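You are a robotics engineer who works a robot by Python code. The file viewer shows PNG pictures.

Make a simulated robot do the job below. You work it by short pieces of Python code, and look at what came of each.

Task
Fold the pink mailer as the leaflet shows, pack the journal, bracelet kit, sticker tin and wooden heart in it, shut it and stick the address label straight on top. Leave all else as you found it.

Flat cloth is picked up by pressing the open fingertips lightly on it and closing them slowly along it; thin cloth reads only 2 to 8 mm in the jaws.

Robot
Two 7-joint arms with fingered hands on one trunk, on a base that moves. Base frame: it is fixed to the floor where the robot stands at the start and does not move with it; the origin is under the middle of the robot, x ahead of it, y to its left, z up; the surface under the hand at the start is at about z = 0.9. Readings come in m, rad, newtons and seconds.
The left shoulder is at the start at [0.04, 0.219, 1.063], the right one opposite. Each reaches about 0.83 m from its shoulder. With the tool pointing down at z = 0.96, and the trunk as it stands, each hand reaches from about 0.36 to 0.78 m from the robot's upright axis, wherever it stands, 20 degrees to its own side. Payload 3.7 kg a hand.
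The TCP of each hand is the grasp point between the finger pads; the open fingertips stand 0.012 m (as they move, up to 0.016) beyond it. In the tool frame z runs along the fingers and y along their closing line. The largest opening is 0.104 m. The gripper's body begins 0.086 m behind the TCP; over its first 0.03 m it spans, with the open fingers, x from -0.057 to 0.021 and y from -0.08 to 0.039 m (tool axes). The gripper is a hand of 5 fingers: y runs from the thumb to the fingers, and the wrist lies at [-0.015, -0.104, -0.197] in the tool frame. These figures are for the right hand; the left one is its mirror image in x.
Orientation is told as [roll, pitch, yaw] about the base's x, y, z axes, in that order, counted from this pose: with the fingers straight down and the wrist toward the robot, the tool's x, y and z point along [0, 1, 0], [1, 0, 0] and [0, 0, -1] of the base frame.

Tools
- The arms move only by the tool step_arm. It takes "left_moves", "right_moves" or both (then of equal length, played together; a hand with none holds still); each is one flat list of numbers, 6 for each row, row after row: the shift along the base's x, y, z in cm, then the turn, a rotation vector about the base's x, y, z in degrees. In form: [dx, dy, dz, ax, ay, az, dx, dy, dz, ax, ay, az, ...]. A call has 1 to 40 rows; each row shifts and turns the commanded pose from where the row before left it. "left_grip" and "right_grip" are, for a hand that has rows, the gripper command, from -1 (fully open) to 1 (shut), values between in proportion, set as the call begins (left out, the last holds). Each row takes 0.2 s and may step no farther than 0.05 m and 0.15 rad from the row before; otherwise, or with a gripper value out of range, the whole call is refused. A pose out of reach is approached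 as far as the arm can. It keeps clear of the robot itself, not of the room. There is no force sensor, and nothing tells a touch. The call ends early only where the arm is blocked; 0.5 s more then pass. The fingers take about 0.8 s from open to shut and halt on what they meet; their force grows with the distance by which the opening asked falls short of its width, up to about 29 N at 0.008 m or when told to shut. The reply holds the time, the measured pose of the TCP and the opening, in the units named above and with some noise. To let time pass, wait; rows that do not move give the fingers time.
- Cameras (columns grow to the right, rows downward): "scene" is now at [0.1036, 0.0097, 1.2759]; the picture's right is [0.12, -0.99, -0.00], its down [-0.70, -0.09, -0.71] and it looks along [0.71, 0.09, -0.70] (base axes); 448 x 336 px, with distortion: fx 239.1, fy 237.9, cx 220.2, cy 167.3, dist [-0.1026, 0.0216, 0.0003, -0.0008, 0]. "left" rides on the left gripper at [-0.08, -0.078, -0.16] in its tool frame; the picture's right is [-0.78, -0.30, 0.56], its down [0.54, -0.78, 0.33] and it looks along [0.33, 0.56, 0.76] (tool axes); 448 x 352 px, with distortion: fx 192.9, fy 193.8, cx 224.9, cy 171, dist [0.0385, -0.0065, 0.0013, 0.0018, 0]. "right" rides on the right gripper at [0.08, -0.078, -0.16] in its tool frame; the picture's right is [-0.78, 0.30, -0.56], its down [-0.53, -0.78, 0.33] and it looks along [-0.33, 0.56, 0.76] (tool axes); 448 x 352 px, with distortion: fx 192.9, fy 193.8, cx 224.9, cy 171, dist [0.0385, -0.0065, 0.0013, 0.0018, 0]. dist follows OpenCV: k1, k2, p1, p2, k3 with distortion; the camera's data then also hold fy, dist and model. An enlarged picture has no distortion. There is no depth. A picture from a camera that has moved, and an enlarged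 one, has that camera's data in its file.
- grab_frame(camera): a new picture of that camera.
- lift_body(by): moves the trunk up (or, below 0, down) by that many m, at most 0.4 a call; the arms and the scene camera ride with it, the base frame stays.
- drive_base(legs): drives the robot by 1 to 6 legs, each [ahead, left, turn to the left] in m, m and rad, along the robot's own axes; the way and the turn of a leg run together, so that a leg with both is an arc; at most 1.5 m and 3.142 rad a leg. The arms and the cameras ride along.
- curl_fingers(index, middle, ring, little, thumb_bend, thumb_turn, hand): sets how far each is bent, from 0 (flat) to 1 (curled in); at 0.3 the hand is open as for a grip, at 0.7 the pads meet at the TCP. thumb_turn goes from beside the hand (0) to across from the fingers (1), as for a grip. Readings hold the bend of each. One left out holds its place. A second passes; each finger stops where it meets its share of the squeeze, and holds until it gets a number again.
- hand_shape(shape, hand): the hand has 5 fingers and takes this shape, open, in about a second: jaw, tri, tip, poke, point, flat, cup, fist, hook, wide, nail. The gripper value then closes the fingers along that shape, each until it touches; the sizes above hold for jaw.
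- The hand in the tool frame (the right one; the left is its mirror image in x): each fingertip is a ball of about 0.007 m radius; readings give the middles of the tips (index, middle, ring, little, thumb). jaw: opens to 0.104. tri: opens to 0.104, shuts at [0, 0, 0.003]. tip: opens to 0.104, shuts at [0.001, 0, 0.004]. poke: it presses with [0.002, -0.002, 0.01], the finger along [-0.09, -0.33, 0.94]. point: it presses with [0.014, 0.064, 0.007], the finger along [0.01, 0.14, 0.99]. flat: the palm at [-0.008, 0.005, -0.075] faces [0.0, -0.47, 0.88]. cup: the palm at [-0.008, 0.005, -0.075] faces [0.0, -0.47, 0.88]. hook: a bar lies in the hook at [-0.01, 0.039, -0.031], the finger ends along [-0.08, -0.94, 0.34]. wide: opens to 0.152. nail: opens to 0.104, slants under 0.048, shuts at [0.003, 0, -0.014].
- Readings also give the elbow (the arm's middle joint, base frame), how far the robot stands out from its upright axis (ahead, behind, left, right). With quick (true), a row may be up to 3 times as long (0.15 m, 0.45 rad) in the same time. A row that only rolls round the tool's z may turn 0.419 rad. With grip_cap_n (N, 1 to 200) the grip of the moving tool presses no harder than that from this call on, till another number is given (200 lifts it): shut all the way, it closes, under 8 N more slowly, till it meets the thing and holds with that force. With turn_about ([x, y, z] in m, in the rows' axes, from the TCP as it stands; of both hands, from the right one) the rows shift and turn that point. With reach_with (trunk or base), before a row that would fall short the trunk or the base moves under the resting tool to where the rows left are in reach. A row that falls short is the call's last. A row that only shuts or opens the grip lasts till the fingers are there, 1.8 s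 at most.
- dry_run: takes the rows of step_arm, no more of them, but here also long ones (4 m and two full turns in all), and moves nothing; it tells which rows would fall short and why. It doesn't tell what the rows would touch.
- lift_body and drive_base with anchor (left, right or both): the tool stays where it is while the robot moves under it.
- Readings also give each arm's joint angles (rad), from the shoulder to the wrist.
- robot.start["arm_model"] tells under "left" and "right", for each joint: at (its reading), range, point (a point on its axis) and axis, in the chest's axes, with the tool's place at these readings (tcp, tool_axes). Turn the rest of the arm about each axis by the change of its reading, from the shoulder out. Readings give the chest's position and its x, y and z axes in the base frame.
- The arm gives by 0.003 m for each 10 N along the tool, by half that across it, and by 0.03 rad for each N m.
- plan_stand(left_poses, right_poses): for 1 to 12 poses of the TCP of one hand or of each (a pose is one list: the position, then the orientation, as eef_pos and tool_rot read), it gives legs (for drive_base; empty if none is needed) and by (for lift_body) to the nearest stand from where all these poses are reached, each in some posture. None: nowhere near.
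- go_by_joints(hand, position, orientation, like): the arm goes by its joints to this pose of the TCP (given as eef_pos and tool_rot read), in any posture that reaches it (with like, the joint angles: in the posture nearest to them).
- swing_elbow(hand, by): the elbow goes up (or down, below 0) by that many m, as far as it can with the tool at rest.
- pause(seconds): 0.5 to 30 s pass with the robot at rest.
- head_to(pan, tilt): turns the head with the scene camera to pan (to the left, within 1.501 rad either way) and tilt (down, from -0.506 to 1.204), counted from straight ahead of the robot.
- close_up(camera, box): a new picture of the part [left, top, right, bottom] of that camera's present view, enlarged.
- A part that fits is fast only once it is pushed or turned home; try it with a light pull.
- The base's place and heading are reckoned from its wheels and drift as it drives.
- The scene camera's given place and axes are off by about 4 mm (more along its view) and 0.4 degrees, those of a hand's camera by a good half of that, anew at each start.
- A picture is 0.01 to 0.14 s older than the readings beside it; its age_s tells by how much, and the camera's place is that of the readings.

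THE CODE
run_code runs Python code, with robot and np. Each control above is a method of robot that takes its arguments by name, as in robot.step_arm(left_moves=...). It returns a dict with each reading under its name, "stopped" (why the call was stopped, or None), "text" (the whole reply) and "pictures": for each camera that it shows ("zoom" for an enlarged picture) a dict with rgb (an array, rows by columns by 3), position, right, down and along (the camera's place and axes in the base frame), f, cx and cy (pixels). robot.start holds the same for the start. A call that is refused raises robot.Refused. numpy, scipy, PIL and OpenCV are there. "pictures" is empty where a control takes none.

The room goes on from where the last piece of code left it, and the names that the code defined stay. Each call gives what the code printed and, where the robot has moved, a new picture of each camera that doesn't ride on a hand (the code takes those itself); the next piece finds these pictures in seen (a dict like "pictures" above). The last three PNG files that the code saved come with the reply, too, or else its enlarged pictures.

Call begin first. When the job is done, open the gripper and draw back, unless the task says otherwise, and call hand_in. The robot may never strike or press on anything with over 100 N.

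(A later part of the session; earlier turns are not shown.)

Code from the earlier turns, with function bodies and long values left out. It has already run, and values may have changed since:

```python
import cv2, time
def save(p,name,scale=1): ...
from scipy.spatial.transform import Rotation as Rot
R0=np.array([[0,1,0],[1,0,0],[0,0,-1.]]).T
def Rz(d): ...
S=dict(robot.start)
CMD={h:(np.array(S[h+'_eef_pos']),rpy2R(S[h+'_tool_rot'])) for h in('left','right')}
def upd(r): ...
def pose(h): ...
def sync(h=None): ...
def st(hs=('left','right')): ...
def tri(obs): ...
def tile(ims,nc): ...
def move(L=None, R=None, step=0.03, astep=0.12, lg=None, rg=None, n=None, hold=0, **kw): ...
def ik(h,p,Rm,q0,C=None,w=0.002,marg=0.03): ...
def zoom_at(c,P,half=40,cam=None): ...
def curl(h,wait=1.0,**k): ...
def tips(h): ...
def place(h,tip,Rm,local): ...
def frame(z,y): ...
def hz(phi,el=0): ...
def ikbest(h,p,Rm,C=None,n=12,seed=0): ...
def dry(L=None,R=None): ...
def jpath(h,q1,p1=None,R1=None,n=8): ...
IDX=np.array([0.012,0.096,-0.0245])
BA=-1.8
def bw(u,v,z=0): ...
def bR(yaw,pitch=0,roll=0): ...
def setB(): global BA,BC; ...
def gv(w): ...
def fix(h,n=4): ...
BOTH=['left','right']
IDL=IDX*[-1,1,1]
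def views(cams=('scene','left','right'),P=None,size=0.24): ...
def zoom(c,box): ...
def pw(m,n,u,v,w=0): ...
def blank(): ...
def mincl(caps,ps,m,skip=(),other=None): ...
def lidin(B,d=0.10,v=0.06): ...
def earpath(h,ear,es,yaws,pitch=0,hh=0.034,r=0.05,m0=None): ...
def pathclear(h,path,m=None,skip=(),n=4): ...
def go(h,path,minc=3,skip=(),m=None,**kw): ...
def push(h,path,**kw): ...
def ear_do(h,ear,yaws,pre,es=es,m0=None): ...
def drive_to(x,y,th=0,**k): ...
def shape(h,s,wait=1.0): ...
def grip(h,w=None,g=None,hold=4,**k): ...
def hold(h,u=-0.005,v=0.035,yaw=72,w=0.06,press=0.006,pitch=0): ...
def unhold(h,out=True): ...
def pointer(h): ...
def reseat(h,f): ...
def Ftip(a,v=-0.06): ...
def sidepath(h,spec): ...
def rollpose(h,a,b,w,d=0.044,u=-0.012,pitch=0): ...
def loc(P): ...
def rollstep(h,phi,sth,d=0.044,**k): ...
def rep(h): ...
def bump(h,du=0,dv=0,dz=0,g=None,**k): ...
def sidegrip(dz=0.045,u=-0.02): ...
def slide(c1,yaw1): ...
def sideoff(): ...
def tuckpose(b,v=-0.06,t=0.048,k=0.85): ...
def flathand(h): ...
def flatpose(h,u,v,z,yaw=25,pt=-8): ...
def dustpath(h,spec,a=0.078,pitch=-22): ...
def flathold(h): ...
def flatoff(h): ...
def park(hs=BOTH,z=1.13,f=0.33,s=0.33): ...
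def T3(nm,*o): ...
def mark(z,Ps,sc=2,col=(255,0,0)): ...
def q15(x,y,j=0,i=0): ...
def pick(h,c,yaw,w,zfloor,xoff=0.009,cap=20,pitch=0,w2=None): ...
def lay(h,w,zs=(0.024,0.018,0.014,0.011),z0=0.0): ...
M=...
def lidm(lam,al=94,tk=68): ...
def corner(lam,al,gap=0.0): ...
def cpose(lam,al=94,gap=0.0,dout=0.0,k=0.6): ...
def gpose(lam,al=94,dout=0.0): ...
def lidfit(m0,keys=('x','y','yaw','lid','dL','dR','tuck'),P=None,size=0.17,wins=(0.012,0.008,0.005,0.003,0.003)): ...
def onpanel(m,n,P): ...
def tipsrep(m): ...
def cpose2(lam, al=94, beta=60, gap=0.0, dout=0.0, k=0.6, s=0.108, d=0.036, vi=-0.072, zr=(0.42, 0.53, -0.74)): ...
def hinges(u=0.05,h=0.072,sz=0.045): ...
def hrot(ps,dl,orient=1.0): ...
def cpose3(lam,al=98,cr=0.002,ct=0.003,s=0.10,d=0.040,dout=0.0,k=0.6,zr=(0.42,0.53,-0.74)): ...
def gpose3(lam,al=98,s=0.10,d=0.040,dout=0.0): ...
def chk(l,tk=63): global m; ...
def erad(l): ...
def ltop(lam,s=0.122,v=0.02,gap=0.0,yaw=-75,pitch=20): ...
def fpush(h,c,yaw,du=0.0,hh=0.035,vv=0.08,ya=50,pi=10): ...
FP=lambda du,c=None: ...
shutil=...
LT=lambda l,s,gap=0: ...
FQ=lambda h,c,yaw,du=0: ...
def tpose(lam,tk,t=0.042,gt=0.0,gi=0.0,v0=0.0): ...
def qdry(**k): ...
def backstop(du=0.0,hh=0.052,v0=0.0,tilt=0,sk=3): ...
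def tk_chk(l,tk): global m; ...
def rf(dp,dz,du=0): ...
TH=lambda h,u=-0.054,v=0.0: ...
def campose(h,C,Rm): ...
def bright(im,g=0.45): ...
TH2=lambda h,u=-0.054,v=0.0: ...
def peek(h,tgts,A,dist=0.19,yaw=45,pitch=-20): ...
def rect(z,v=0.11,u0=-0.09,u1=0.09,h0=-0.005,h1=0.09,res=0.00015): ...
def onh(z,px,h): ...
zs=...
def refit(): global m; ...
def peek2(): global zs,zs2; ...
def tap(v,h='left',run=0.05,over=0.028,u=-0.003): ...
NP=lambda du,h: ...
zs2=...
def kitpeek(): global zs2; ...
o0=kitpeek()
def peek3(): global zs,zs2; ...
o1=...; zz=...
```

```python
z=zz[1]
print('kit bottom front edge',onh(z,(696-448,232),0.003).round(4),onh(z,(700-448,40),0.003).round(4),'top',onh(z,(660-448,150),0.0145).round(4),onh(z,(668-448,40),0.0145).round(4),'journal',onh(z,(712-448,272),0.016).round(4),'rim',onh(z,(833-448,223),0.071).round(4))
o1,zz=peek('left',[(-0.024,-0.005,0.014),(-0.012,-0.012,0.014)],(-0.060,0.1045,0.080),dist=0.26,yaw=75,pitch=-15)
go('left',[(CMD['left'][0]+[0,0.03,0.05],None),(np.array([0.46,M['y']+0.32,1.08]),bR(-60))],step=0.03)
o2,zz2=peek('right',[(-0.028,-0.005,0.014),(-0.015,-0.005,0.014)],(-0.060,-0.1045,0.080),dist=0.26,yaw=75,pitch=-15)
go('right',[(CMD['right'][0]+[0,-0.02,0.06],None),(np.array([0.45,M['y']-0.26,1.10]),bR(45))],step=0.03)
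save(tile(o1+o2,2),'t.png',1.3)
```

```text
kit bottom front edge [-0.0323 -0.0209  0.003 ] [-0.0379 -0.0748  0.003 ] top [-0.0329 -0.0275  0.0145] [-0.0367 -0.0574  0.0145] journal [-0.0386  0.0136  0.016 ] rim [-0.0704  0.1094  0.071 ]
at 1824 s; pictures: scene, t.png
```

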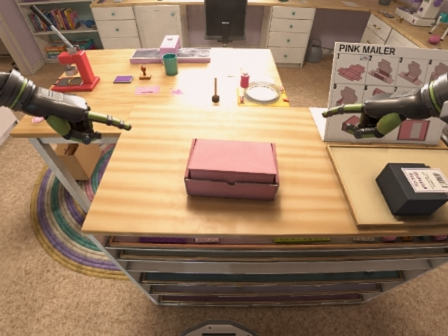

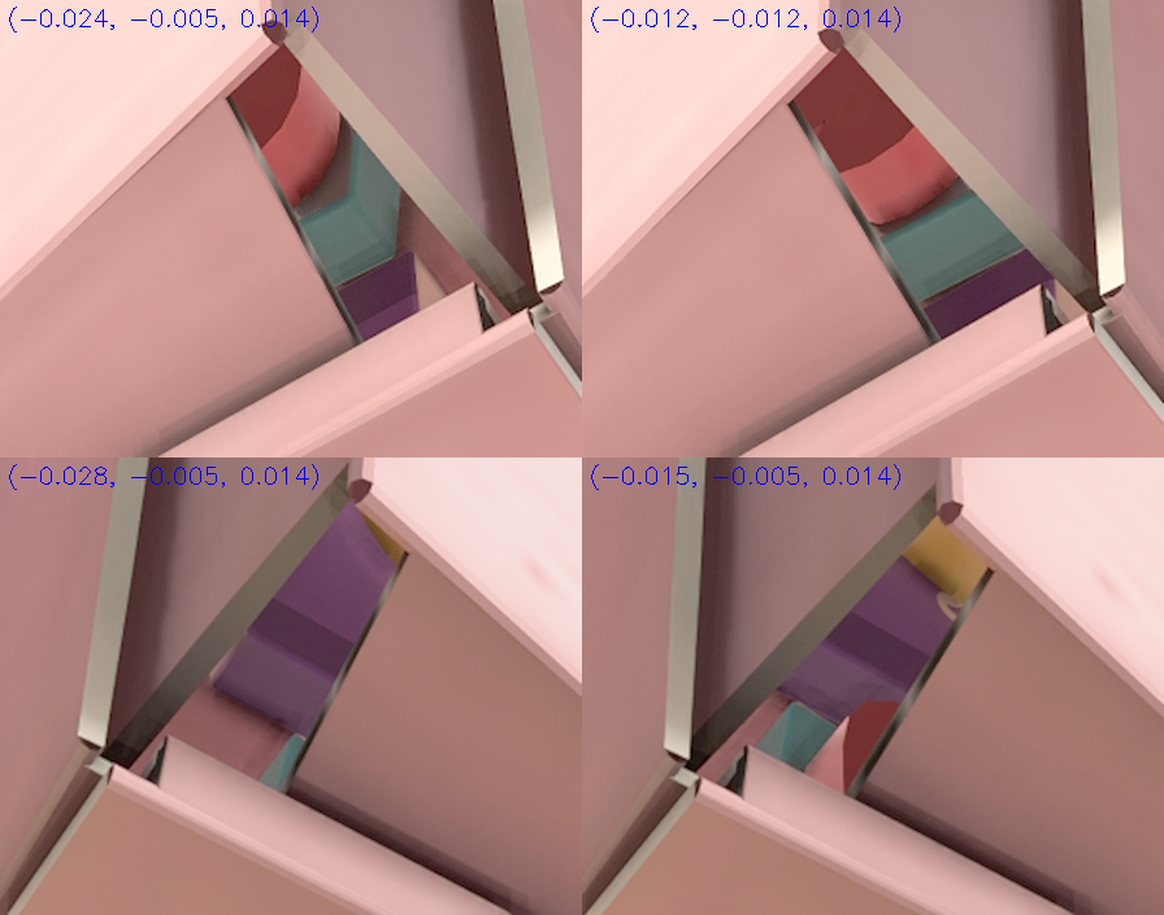

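```python
def sidepush(h,dist,u=-0.003):
    s=1 if h=='left' else -1; Rm=bR(-85*s,-8); ev=s*Rz(BA)@np.array([0,1,0.]); K='L' if s>0 else 'R'
    a=place(h,bw(u,s*(0.1125+0.0075+0.012),0.038),Rm,IDL if s>0 else IDX)
    go(h,[(a[0]+[0,0,0.05],Rm),a],step=0.025,minc=5)
    push(h,[(a[0]-ev*0.018,Rm)],step=0.004); push(h,[(a[0]-ev*(0.012+dist),Rm)],step=0.01)
    move(**{K:(CMD[h][0]+ev*0.04+[0,0,0.01],None)},step=0.015); move(**{K:(CMD[h][0]+ev*0.04+[-0.04,0,0.10],None)},step=0.025)
    M['x'],M['y']=np.array([M['x'],M['y']])-ev[:2]*dist; setB()
go('left',[(np.array([0.44,0.66,1.08]),bR(-60))],step=0.03)
sidepush('right',0.09); refit()
go('right',[(np.array([0.42,0.0,1.12]),bR(50))],step=0.03)
for i in range(2): print(tap(0.22,'left',run=0.09,over=0.03)); refit()
```

```text
{'x': 0.5323, 'y': 0.3647, 'yaw': -4.8} n 451 med 0.89
lean 77.4
Traceback (most recent call last):
  File "code219", line 11, in <module>
    for i in range(2): print(tap(0.22,'left',run=0.09,over=0.03)); refit()
                             ~~~^^^^^^^^^^^^^^^^^^^^^^^^^^^^^^^^
  File "code205", line 6, in tap
    go(h,[(a[0]+[0,0,0.04],Rm),a],step=0.025,minc=8); upd(robot.pause(seconds=0.5))
    ~~^^^^^^^^^^^^^^^^^^^^^^^^^^^^^^^^^^^^^^^^^^^^^^
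  File "code65", line 20, in go
    if not ok: raise RuntimeError(buf.getvalue())
               ^^^^^^^^^^^^^^^^^^^^^^^^^^^^^^^^^^
RuntimeError: left hand would fall short: row 2 (row 2: the arm is stretched; short by 0.007 m and 0.0 rad; the last pose is in reach with the trunk moved by -0.05 m; with reach_with the robot looks for a place from which the rows are in reach)
at 1836 s; pictures: scene, t.png
```

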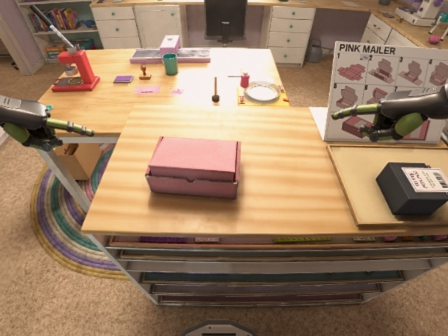

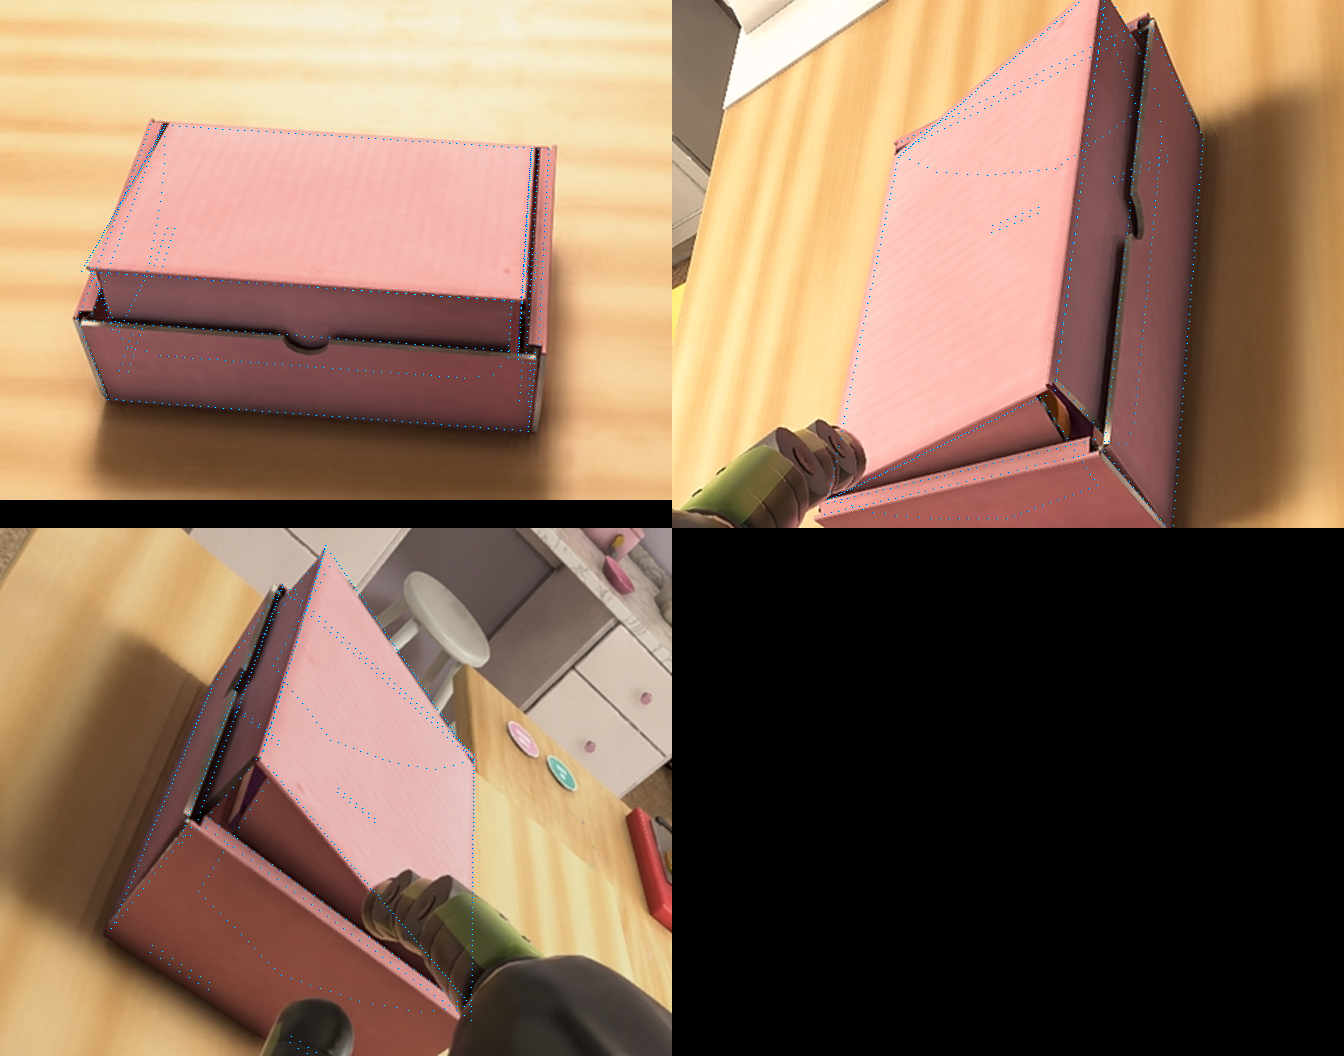

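```python
upd(robot.drive_base(legs=[[0.005,0.06,0]])); fix(BOTH,3); refit()
go('right',[(np.array([0.42,0.0,1.12]),bR(50))],step=0.03)
for i in range(2): print(tap(0.22,'left',run=0.09,over=0.03)); refit()
go('left',[(np.array([0.44,0.66,1.08]),bR(-60))],step=0.03)
print(tap(0.125,'right',over=0.024)); refit()
```

```text
fix left [ 4.3 59.2 -1.6]
fix right [ 3.8 59.6 -2.7]
{'x': 0.5325, 'y': 0.3633, 'yaw': -5.1} n 394 med 0.9
lean 77.4
0.06400000000000003
{'x': 0.5251, 'y': 0.2947, 'yaw': -5.1} n 401 med 0.57
lean 77.4
0.06400000000000003
{'x': 0.5182, 'y': 0.2235, 'yaw': -4.1} n 395 med 0.56
lean 77.4
0.037500000000000006
{'x': 0.5212, 'y': 0.2674, 'yaw': -4.4} n 410 med 0.82
lean 77.4
at 1863 s; pictures: scene, t.png
```

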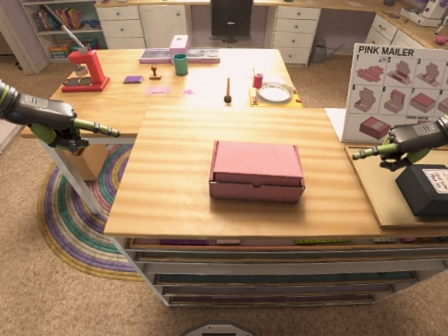

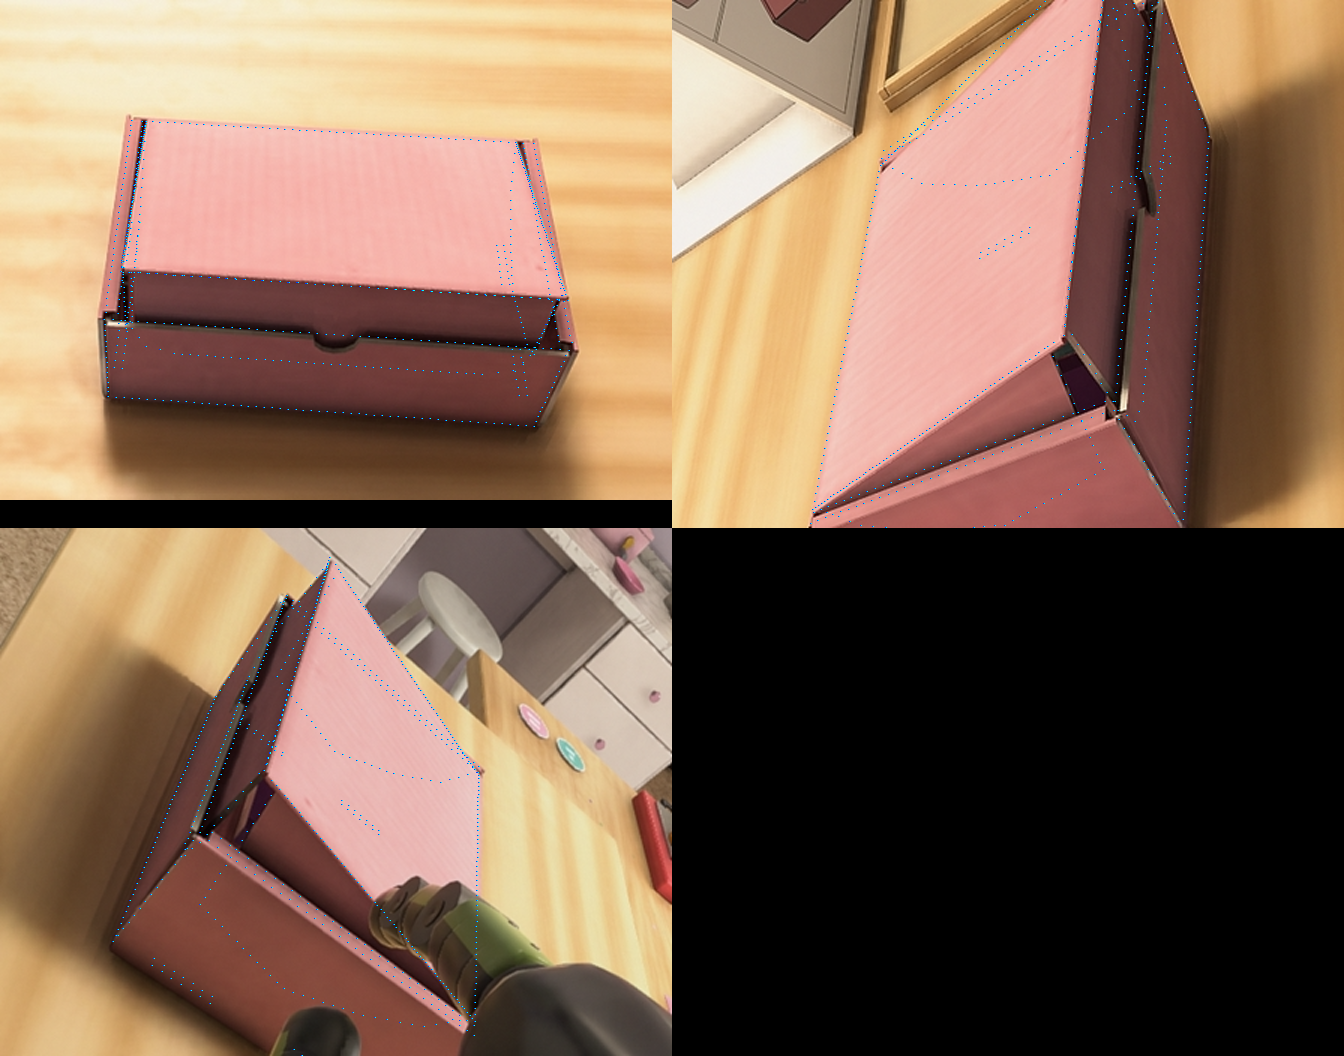

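```python
print(tap(0.125,'right',over=0.024)); refit()
o1,zs=peek('left',[(-0.038,0.094,0.016),(0.015,0.097,0.016)],(-0.069,0.1,0.076),dist=0.25,yaw=62,pitch=-25)
go('left',[(CMD['left'][0]+[0,0.08,0.04],None),(np.array([0.46,M['y']+0.32,1.08]),bR(-60))],step=0.03)
o2,zs2=peek('right',[(-0.03,-0.085,0.016),(0.0,-0.093,0.016)],(-0.069,-0.1,0.076),dist=0.25,yaw=62,pitch=-25)
go('right',[(CMD['right'][0]+[0,-0.06,0.05],None),(np.array([0.45,M['y']-0.26,1.10]),bR(45))],step=0.03)
save(tile(o1+o2,2),'t.png')
```

```text
0.037500000000000006
{'x': 0.5248, 'y': 0.3117, 'yaw': -5.0} n 394 med 0.65
lean 77.4
at 1887 s; pictures: scene, t.png
```

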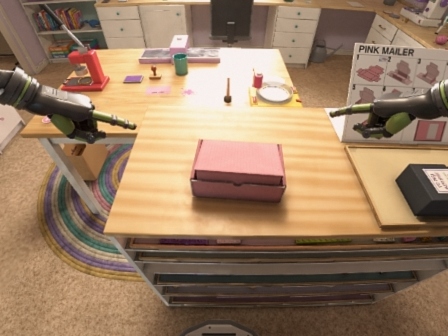

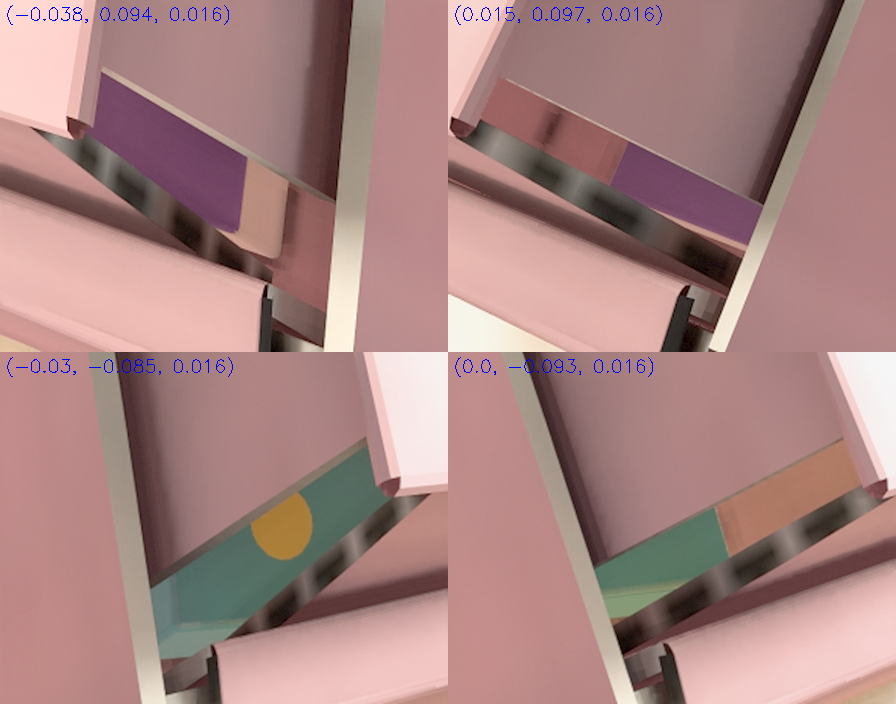

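```python
print('journal front corner',onh(zs[0],(237,232),0.016).round(4),'rim',onh(zs[0],(265,286),0.071).round(4))
print('journal edge',onh(zs[1],(700-448,228),0.016).round(4),onh(zs[1],(745-448,244),0.016).round(4),'rim',onh(zs[1],(686-448,287),0.071).round(4))
print('kit front corner',onh(zs2[0],(177,625-352),0.0145).round(4),'rim',onh(zs2[0],(213,646-352),0.071).round(4))
print('kit edge',onh(zs2[1],(610-448,592-352),0.0145).round(4),onh(zs2[1],(680-448,582-352),0.0145).round(4),'rear',onh(zs2[1],(728-448,555-352),0.0145).round(4),'rim',onh(zs2[1],(665-448,645-352),0.071).round(4))
```

```text
journal front corner [-0.0399  0.098   0.016 ] rim [-0.0711  0.1059  0.071 ]
journal edge [0.0048 0.0995 0.016 ] [-0.0055  0.0993  0.016 ] rim [-0.0701  0.1072  0.071 ]
kit front corner [-0.0383 -0.0935  0.0145] rim [-0.0698 -0.1081  0.071 ]
kit edge [-0.0144 -0.0963  0.0145] [-0.0009 -0.0976  0.0145] rear [ 0.0102 -0.0964  0.0145] rim [-0.0703 -0.1078  0.071 ]
at 1887 s; pictures: none, as the robot has not moved
```

```python
shape('right','jaw'); upd(robot.pause(seconds=2))
TR=curl('right',index=0.5,middle=0.5,ring=0.5,little=0.5,thumb_bend=0.5,thumb_turn=1,wait=2.0)
TH2=lambda h,u=-0.050,v=0.0,pi=-8: place('right',bw(u,v,h),bR(45,pi),TR[4])
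go('right',[TH2(0.15,v=-0.08),TH2(0.125),TH2(0.112)],step=0.025); fix(['right'],3)
for h in(0.095,0.086,0.081,0.078,0.075,0.072):
    r=move(R=TH2(h),step=0.003)
    upd(robot.pause(seconds=0.5)); e=pose('right')[0]-CMD['right'][0]
    print(h,loc(tips('right')[4]).round(4),(e*1000).round(1),loc(tips('right')[0]).round(4))
    if e[2]>0.004: break
V=views(P=bw(-0.03,0,0.07),size=0.15); save(tile([z['rgb'] for z in V],2),'t2.png')
```

```text
fix right [-0.1  1.5  1.8]
0.095 [-0.0511 -0.0025  0.0946] [-0.5 -1.5 -0.7] [-0.0067  0.0502  0.1029]
0.086 [-0.0486  0.0029  0.0851] [ 0.6 -1.2 -0.3] [-0.0057  0.0506  0.0943]
0.081 [-0.0464  0.0032  0.0794] [-1.8 -0.6 -1. ] [-0.0081  0.051   0.0886]
0.078 [-0.0428  0.0011  0.0786] [ 0.2 -1.5  0.2] [-0.006   0.0503  0.0868]
0.075 [-0.0483  0.0056  0.0754] [ 0.2 -1.4  0.2] [-0.006   0.0504  0.0838]
0.072 [-0.0473  0.0037  0.0745] [-0.7 -1.2  2.9] [-0.007   0.0505  0.0835]
at 1910 s; pictures: scene, t2.png
```

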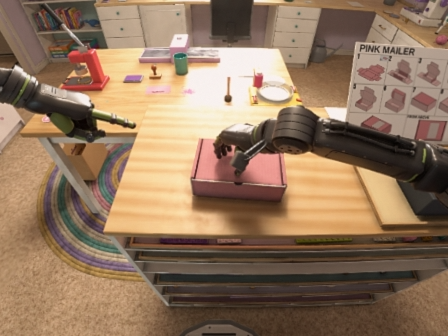

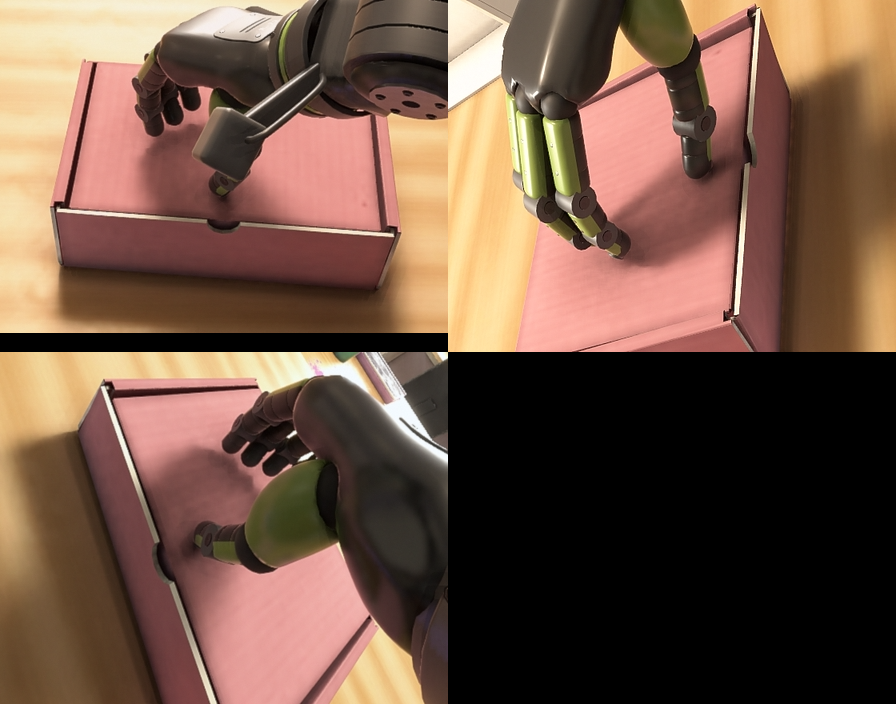

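```python
upd(robot.pause(seconds=8))
move(R=TH2(0.085),step=0.002); upd(robot.pause(seconds=1))
move(R=TH2(0.12),step=0.005); upd(robot.pause(seconds=2))
V=views(P=bw(-0.03,0,0.07),size=0.15); save(tile([z['rgb'] for z in V],2),'t2.png')
```

```text
at 1924 s; pictures: scene, t2.png
```

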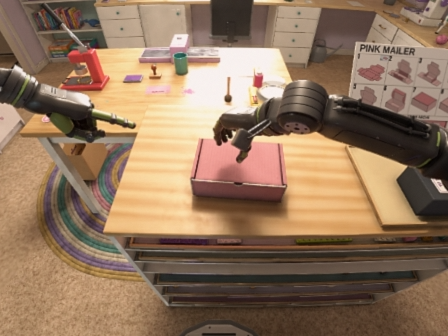

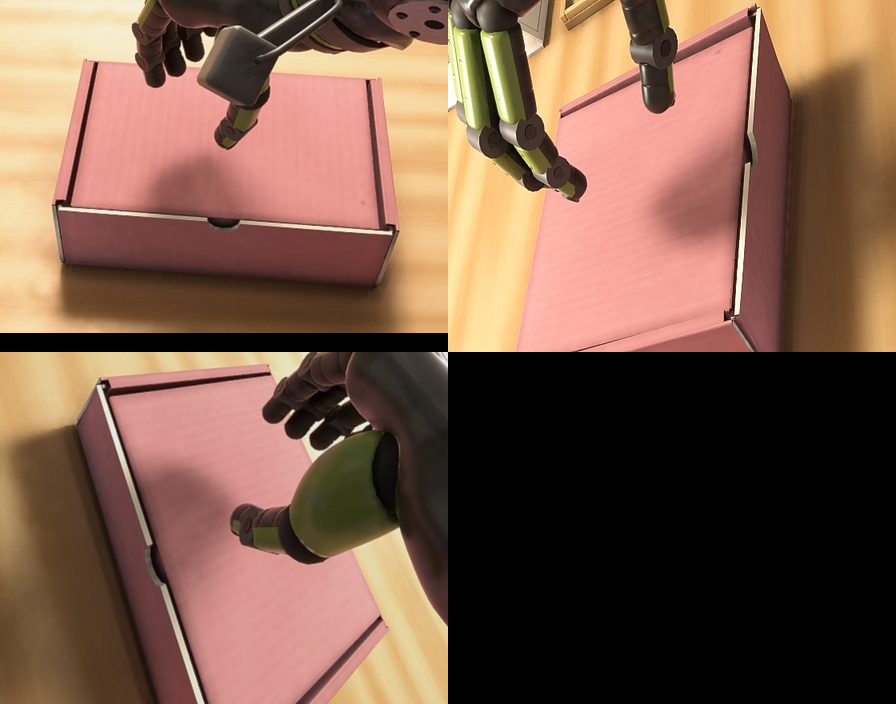

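```python
M.update(lid=lidm(91)['lid'],tuck=90,dL=88,dR=88)
go('right',[(np.array([0.45,M['y']-0.24,1.10]),bR(45))],step=0.03)
m=lidfit(dict(M),keys=('x','y','yaw','lid'),P=bw(-0.01,0,0.06),size=0.16,wins=(0.006,0.004,0.003,0.002)); M.update({k:m[k] for k in('x','y','yaw','lid')}); setB()
shutil.copy('t.png','t2.png')
shape('left','jaw')
move(L=(np.array([0.42,0.60,1.12]),Rz(-35)@R0),R=(np.array([0.42,0.10,1.14]),Rz(30)@R0),step=0.03)
drive_to(-0.01,-0.02,0); upd(robot.head_to(pan=-0.35,tilt=0.8)); st()
zS=zoom_at('scene',[0.45,-0.25,0.96],70); zR=zoom_at('right',[0.45,-0.25,0.97],110); zl=zoom_at('scene',[0.72,-0.25,1.0],70)
save(tile([zS['rgb'],zR['rgb'],zl['rgb']],2),'t.png',1.5)
```

```text
{'x': 0.5252, 'y': 0.3106, 'yaw': -4.9, 'lid': 90.6} n 302 med 0.34
lean 92.9
fix left [ -11.2 -388.3    1.7]
fix right [ -15.4 -392.7   -0.9]
[-0.0051, -0.028, -0.002]
left [0.4088 0.2118 1.1217] [  0.   -0.2 -35.1] w 0.0946 elb [0.1561, 0.4838, 1.1932] q [1.278, 1.222, -0.843, 2.147, 1.548, -1.382, 0.29]
right [ 0.4046 -0.2927  1.1391] [-0.1 -0.5 29.9] w 0.0478 elb [0.1248, -0.5496, 1.2288] q [1.595, 1.332, -1.159, 2.143, 1.613, -1.307, 0.325]
t 1937.0 stopped None base [-0.0051, -0.0281, -0.002] chest [-0.0036, -0.027, 1.218]
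at 1937 s; pictures: scene, t2.png, t.png
```

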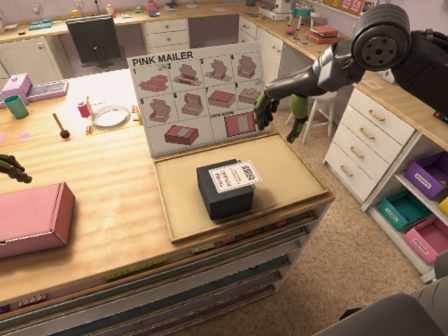

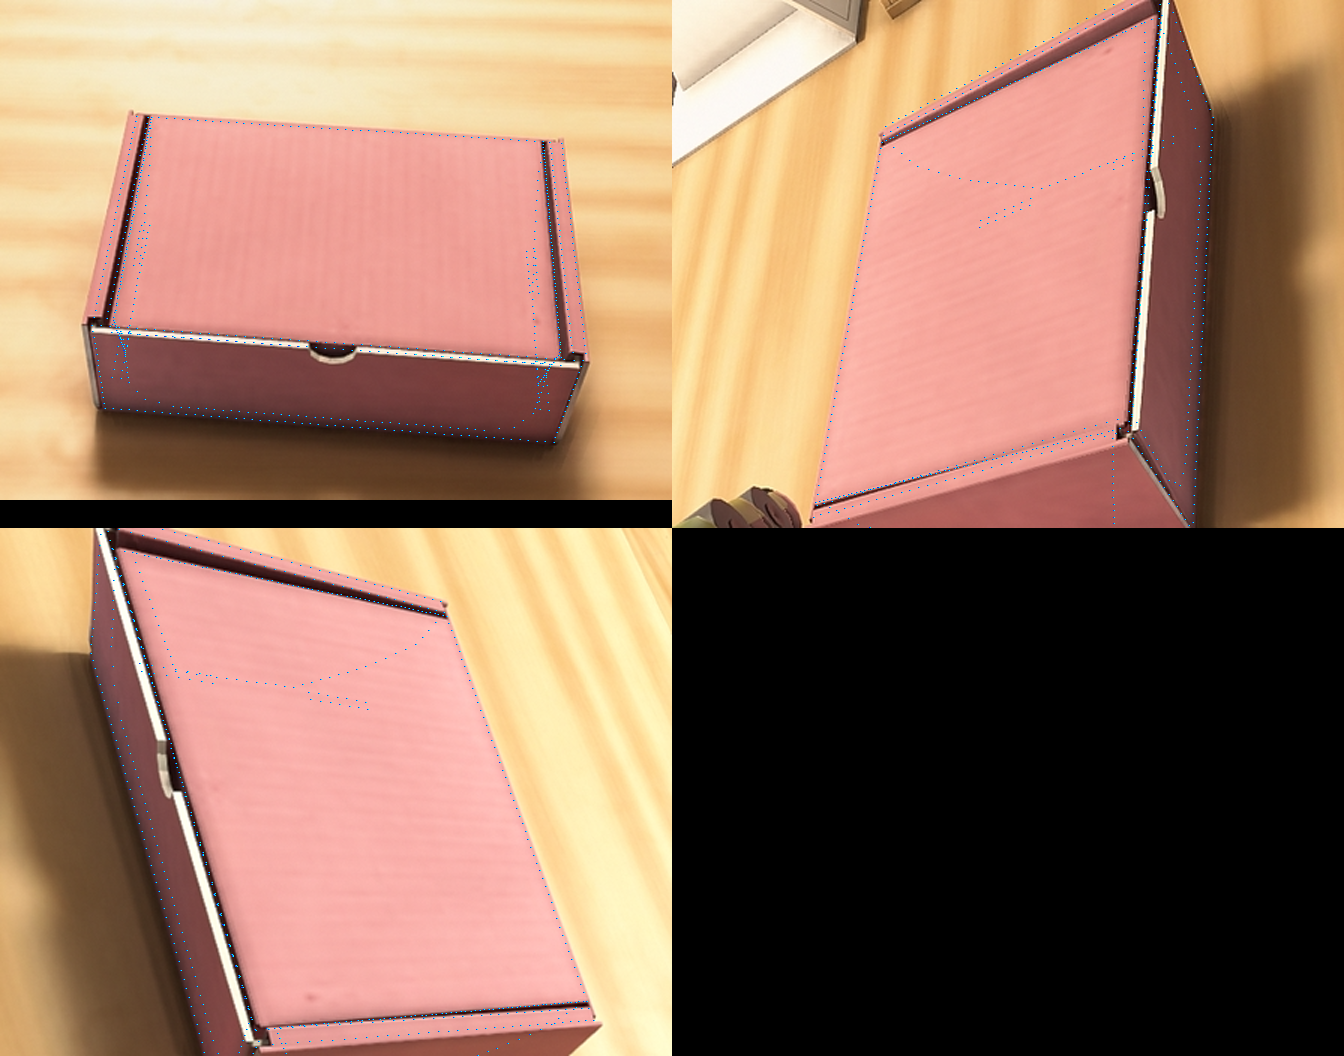

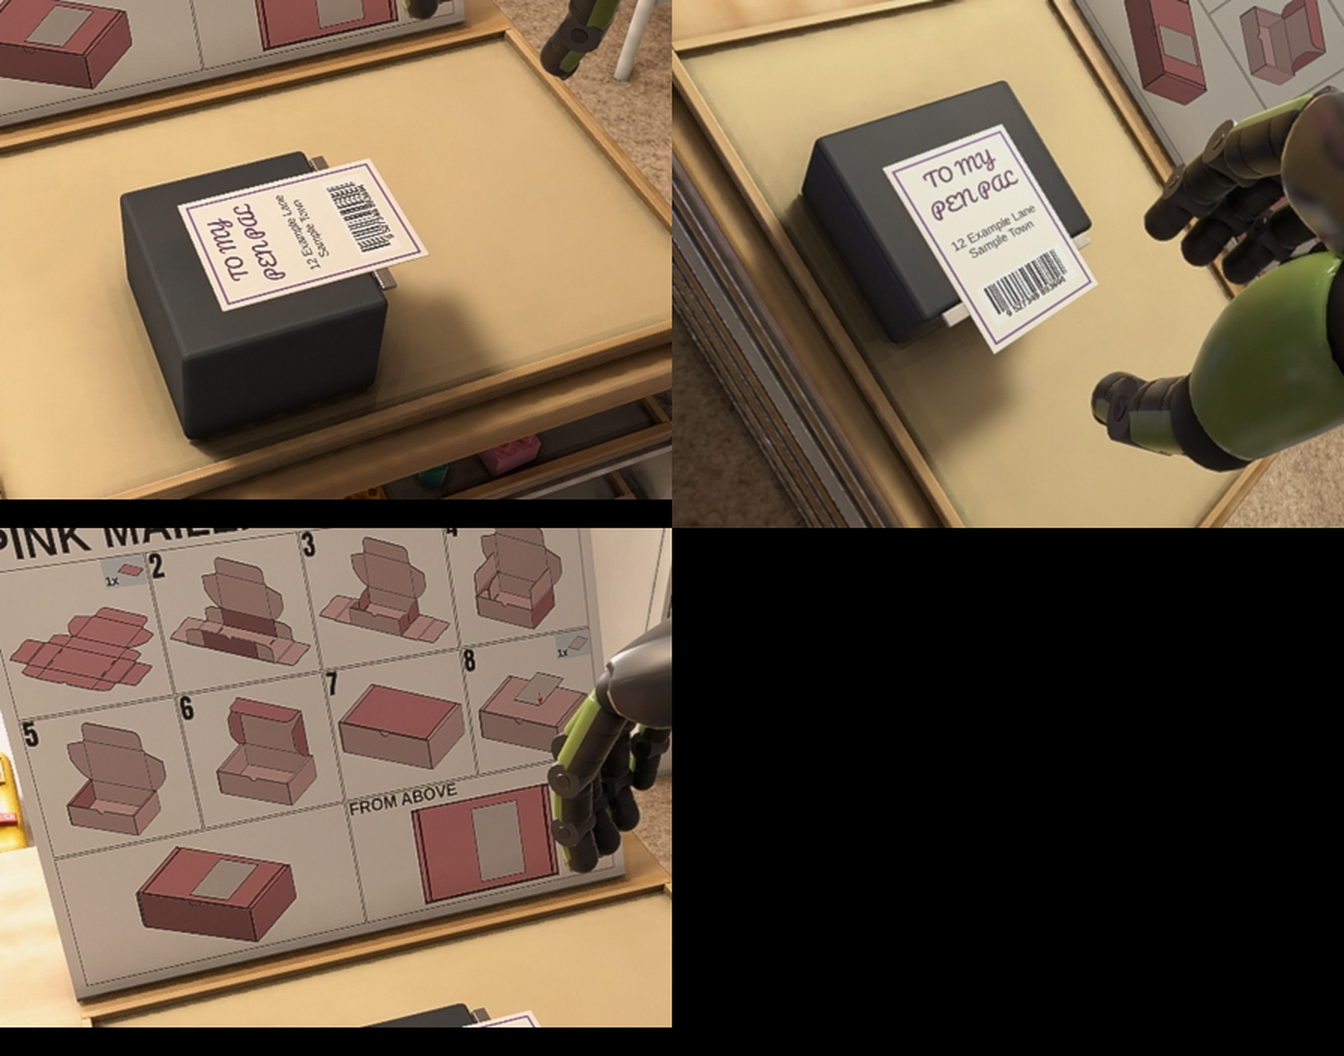

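```python
k=1.5
def qq(x,y,c,r): return ((x-c*672)/k,(y-r*528)/k)
cs=[((179,207),(883,167)),None]
# scene px: far-left, far-right, near-right, near-left ; right cam: same order
sp=[(179,207),(371,158),(428,254),(223,311)]; rp=[(1003,124),(1098,285),(995,353),(883,167)]
LB2=[]
for a,b in zip(sp,rp):
    P,e=tri([(zS,qq(*a,0,0)),(zR,qq(*b,1,0))]); LB2.append(P); print(P.round(4),e)
LB2=np.array(LB2)
print(tri([(zS,qq(396,287,0,0)),(zR,qq(947,325,1,0))]))
move(R=(CMD['right'][0]+[-0.03,-0.10,0.03],None))
z=zoom_at('scene',[0.69,-0.31,0.945],26); z2=zoom_at('scene',[0.69,-0.16,0.945],30)
save(tile([z['rgb'],z2['rgb']],2),'t.png',1.5)
```

```text
[ 0.4909 -0.1744  0.9829] [np.float64(0.0013), np.float64(0.0013)]
[ 0.4887 -0.2891  0.9828] [np.float64(0.0004), np.float64(0.0004)]
[ 0.4135 -0.2871  0.982 ] [np.float64(0.0001), np.float64(0.0001)]
[ 0.4139 -0.1724  0.9846] [np.float64(0.0006), np.float64(0.0006)]
(array([ 0.3996, -0.2613,  0.9822]), [np.float64(0.0004), np.float64(0.0004)])
at 1941 s; pictures: scene, t.png
```

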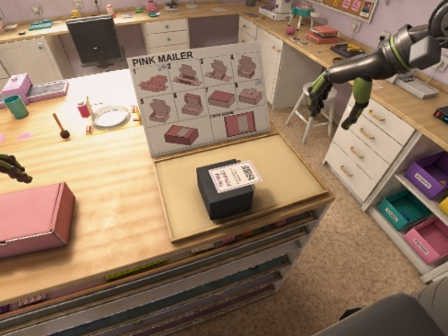

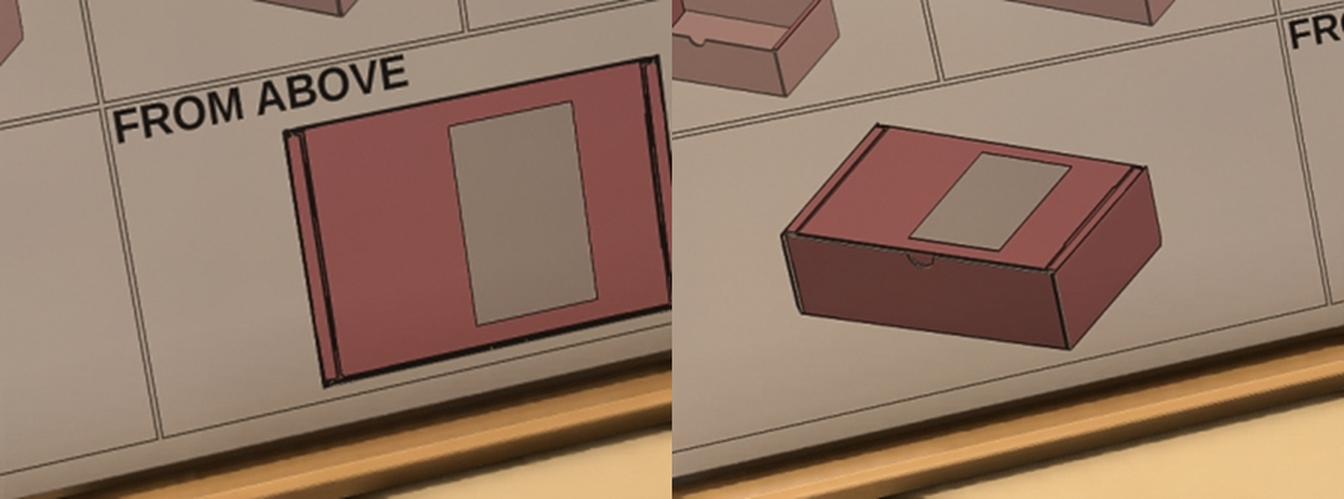

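```python
z=zoom_at('scene',[0.69,-0.345,0.94],24); save(z['rgb'],'t.png',2)
def palmup(phi,el=0): return frame(hz(phi,el),-np.cross(np.cross(hz(phi,el),[0,0,1.]),hz(phi,el))/np.linalg.norm(np.cross(hz(phi,el),[0,0,1.])))
print(palmup(90).round(2))
for phi in(90,75,60):
    print(phi,ikbest('right',[0.452,-0.282,0.983],palmup(phi))[:3])
for phi,y in((0,-0.2),(20,-0.1),(45,-0.05),(90,0.0)):
    print('place',phi,ikbest('right',[0.48,y,0.995],palmup(phi,-10))[:2])
```

```text
[[ 1.  0.  0.]
 [-0. -0.  1.]
 [ 0. -1.  0.]]
90 [(np.float64(0.84), array([ 1.29,  1.19, -1.62,  1.45, -0.65,  1.17, -1.68]), array([ 0.16, -0.53,  1.18])), (np.float64(0.77), array([ 1.05,  1.18, -1.29,  1.45, -0.78,  1.23, -1.6 ]), array([ 0.16, -0.53,  1.16])), (np.float64(0.69), array([ 0.83,  1.14, -0.96,  1.45, -0.92,  1.32, -1.52]), array([ 0.15, -0.53,  1.13]))]
75 [(np.float64(0.83), array([ 0.36,  1.14, -0.44,  1.68, -1.12,  1.15, -1.22]), array([ 0.1 , -0.53,  1.1 ])), (np.float64(0.83), array([ 1.06,  1.33, -1.38,  1.68, -0.76,  0.9 , -1.43]), array([ 0.12, -0.55,  1.18])), (np.float64(0.83), array([ 1.2 ,  1.33, -1.56,  1.68, -0.7 ,  0.87, -1.47]), array([ 0.12, -0.55,  1.18]))]
60 [(np.float64(0.61), array([ 0.13,  1.25, -0.33,  1.9 , -1.23,  0.81, -0.95]), array([ 0.07, -0.55,  1.12])), (np.float64(0.61), array([ 1.12,  1.44, -1.52,  1.9 , -0.86,  0.56, -1.18]), array([ 0.09, -0.56,  1.19])), (np.float64(0.61), array([ 0.66,  1.41, -1.01,  1.9 ,  2.17, -0.62,  2.05]), array([ 0.08, -0.56,  1.17]))]
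place 0 [(np.float64(0.23), array([ 1.58,  0.81, -1.93,  2.29,  0.56, -1.33, -1.43]), array([ 0.27, -0.46,  1.21])), (np.float64(0.23), array([ 1.75,  0.75, -2.13,  2.29, -2.56,  1.25,  1.84]), array([ 0.27, -0.45,  1.25]))]
place 20 [(np.float64(0.28), array([ 1.61,  0.65, -1.95,  2.23,  0.58, -1.13, -1.59]), array([ 0.3 , -0.43,  1.22])), (np.float64(0.28), array([ 1.72,  0.62, -2.07,  2.23, -2.56,  1.08,  1.64]), array([ 0.3 , -0.42,  1.25]))]
place 45 [(np.float64(0.39), array([ 0.68,  0.55, -0.84,  2.12, -2.42,  1.33,  0.33]), array([ 0.22, -0.4 ,  1.01])), (np.float64(0.39), array([ 1.64,  0.69, -1.97,  2.12, -2.39,  0.73,  1.05]), array([ 0.29, -0.44,  1.23]))]
place 90 [(np.float64(0.87), array([ 1.43,  0.62, -1.65,  1.64, -1.2 ,  0.81, -0.77]), array([ 0.3 , -0.41,  1.18])), (np.float64(0.87), array([ 1.38,  0.62, -1.59,  1.64, -1.24,  0.85, -0.75]), array([ 0.3 , -0.42,  1.17]))]
at 1943 s; pictures: t.png
```

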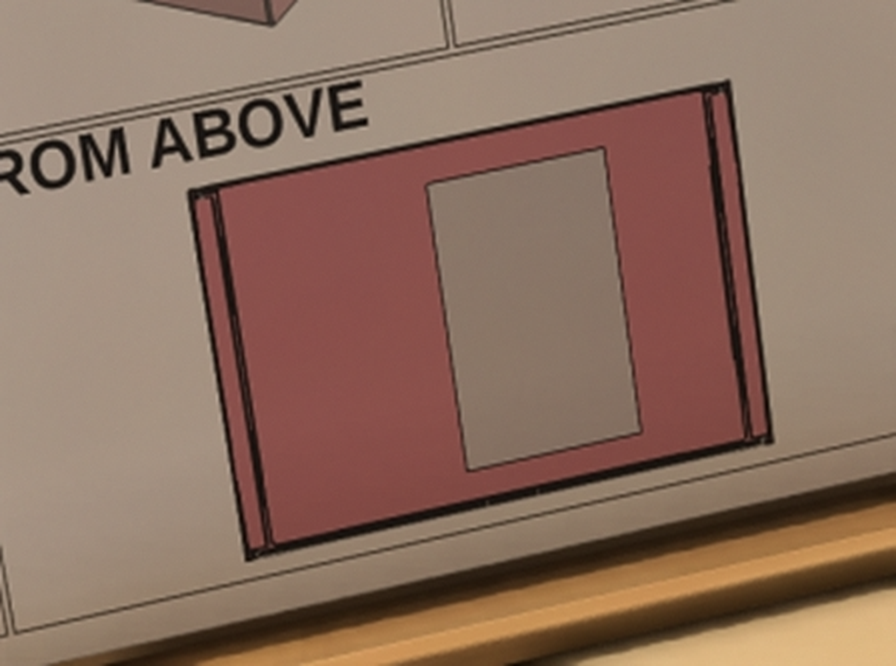

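```python
Hm=cv2.getPerspectiveTransform(np.float32([[189,190],[730,81],[773,441],[247,561]]),np.float32([[0.073,0.114],[0.073,-0.114],[-0.073,-0.114],[-0.073,0.114]]))
lp=cv2.perspectiveTransform(np.float32([[[427,185],[603,147],[642,433],[469,471]]]),Hm)[0]; print(lp.round(4),lp.mean(0))
shape('right','tri'); grip('right',0.03,grip_cap_n=20); upd(robot.pause(seconds=2)); print(S['right_fingertips'],S['right_bend'])
pt=np.array([0.43,-0.38,1.10]); Rt=palmup(90)
q1,e=ik('right',pt,Rt,np.array([1.2,1.2,-1.5,1.45,-0.65,1.17,-1.68])); print(q1.round(2),e)
jp=jpath('right',q1,pt,Rt,n=10)
for p_,R_ in jp: print(p_.round(3),(p_+R_@[0.08,-0.078,-0.16]).round(3),(p_+R_@[-0.015,-0.104,-0.197]).round(3))
eul=Rot.from_matrix(Rt@R0.T).as_euler('xyz'); print(eul)
```

```text
[[ 0.0567  0.0183]
 [ 0.0575 -0.0567]
 [-0.0579 -0.0577]
 [-0.0575  0.0175]] [-0.0003 -0.0196]
[[0.0082, 0.0213, 0.0039], [-0.0088, 0.0218, 0.0038], [-0.0254, -0.0068, -0.0562], [-0.0353, -0.0077, -0.0627], [0.0001, -0.0231, 0.0028]] [0.59, 0.59, 0.95, 0.96, 0.58, 1.0]
[ 1.4   1.35 -1.41  1.33 -0.68  1.58 -1.59] 1.4461040453500573e-05
[ 0.458 -0.43   1.194] [ 0.302 -0.379  1.299] [ 0.309 -0.468  1.356]
[ 0.521 -0.473  1.235] [ 0.341 -0.407  1.269] [ 0.326 -0.48   1.343]
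[ 0.561 -0.504  1.285] [ 0.379 -0.444  1.244] [ 0.342 -0.493  1.329]
[ 0.58  -0.511  1.331] [ 0.415 -0.484  1.229] [ 0.357 -0.506  1.314]
[ 0.583 -0.491  1.361] [ 0.447 -0.523  1.225] [ 0.371 -0.518  1.298]
[ 0.576 -0.452  1.361] [ 0.472 -0.551  1.229] [ 0.383 -0.53   1.28 ]
[ 0.558 -0.406  1.327] [ 0.492 -0.564  1.233] [ 0.393 -0.542  1.262]
[ 0.53  -0.372  1.262] [ 0.506 -0.563  1.229] [ 0.402 -0.554  1.243]
[ 0.487 -0.361  1.179] [ 0.513 -0.552  1.211] [ 0.409 -0.565  1.223]
[ 0.43 -0.38  1.1 ] [ 0.51  -0.54   1.178] [ 0.415 -0.577  1.204]
[1.5708 1.5708 0.    ]
at 1952 s; pictures: scene
```

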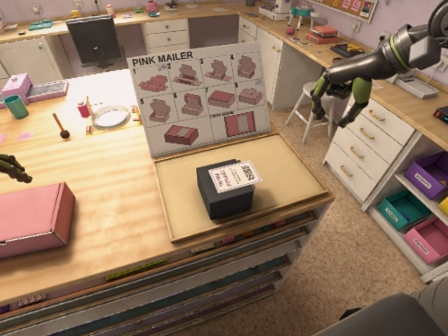

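```python
try:
    upd(robot.go_by_joints(hand='right',position=pt.tolist(),orientation=[float(x) for x in eul],like=q1.tolist())); sync()
except robot.Refused as e:
    print('refused',e)
    if dry(R=jp): move(R=jp,step=0.03,astep=0.12)
st(['right']); print(pose('right')[1].round(2))
```

```text
right [ 0.4292 -0.3804  1.0993] [ 21.2  89.8 -68.9] w 0.0294 elb [0.1186, -0.5532, 1.2073] q [1.384, 1.351, -1.372, 1.344, -0.691, 1.585, -1.576]
t 1958.3 stopped None base [-0.0051, -0.0281, -0.002] chest [-0.0035, -0.0276, 1.218]
[[ 1.  0.  0.]
 [-0. -0.  1.]
 [ 0. -1. -0.]]
at 1958 s; pictures: scene
```

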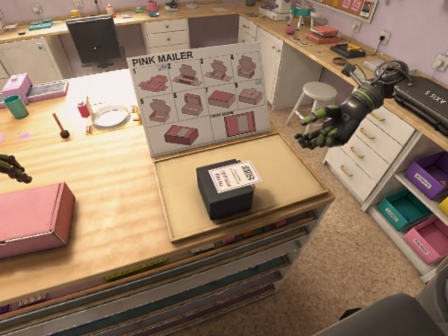

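```python
Rt=palmup(89); fix(['right'],3)
path=[([0.451,-0.36,1.03],Rt),([0.451,-0.335,0.984],Rt)]
print(qdry(R=path+[([0.451,-0.277,0.984],Rt),([0.451,-0.26,1.05],palmup(89,-20))]))
move(R=path[0],step=0.02); upd(robot.pause(seconds=0.5)); zR1=zoom_at('right',[0.45,-0.24,0.983],70)
move(R=path[1],step=0.012); fix(['right'],4)
zR2=zoom_at('right',[0.45,-0.25,0.983],70); zS=zoom_at('scene',[0.45,-0.27,0.975],45)
save(tile([mark(zR1,LB2),mark(zR2,LB2),mark(zS,LB2)],2),'t.png',1); st(['right'])
```

```text
fix right [0.3 0.1 0.3]
(True, 'every row is in reach\n')
fix right [ 1.5 -0.2  1.1]
right [ 0.4525 -0.3352  0.9851] [-151.9   89.8  117.3] w 0.0294 elb [0.1494, -0.5369, 1.1682] q [1.155, 1.225, -1.419, 1.326, -0.689, 1.323, -1.721]
t 1968.3 stopped None base [-0.0051, -0.0281, -0.002] chest [-0.0047, -0.0289, 1.2162]
at 1969 s; pictures: scene, t.png
```

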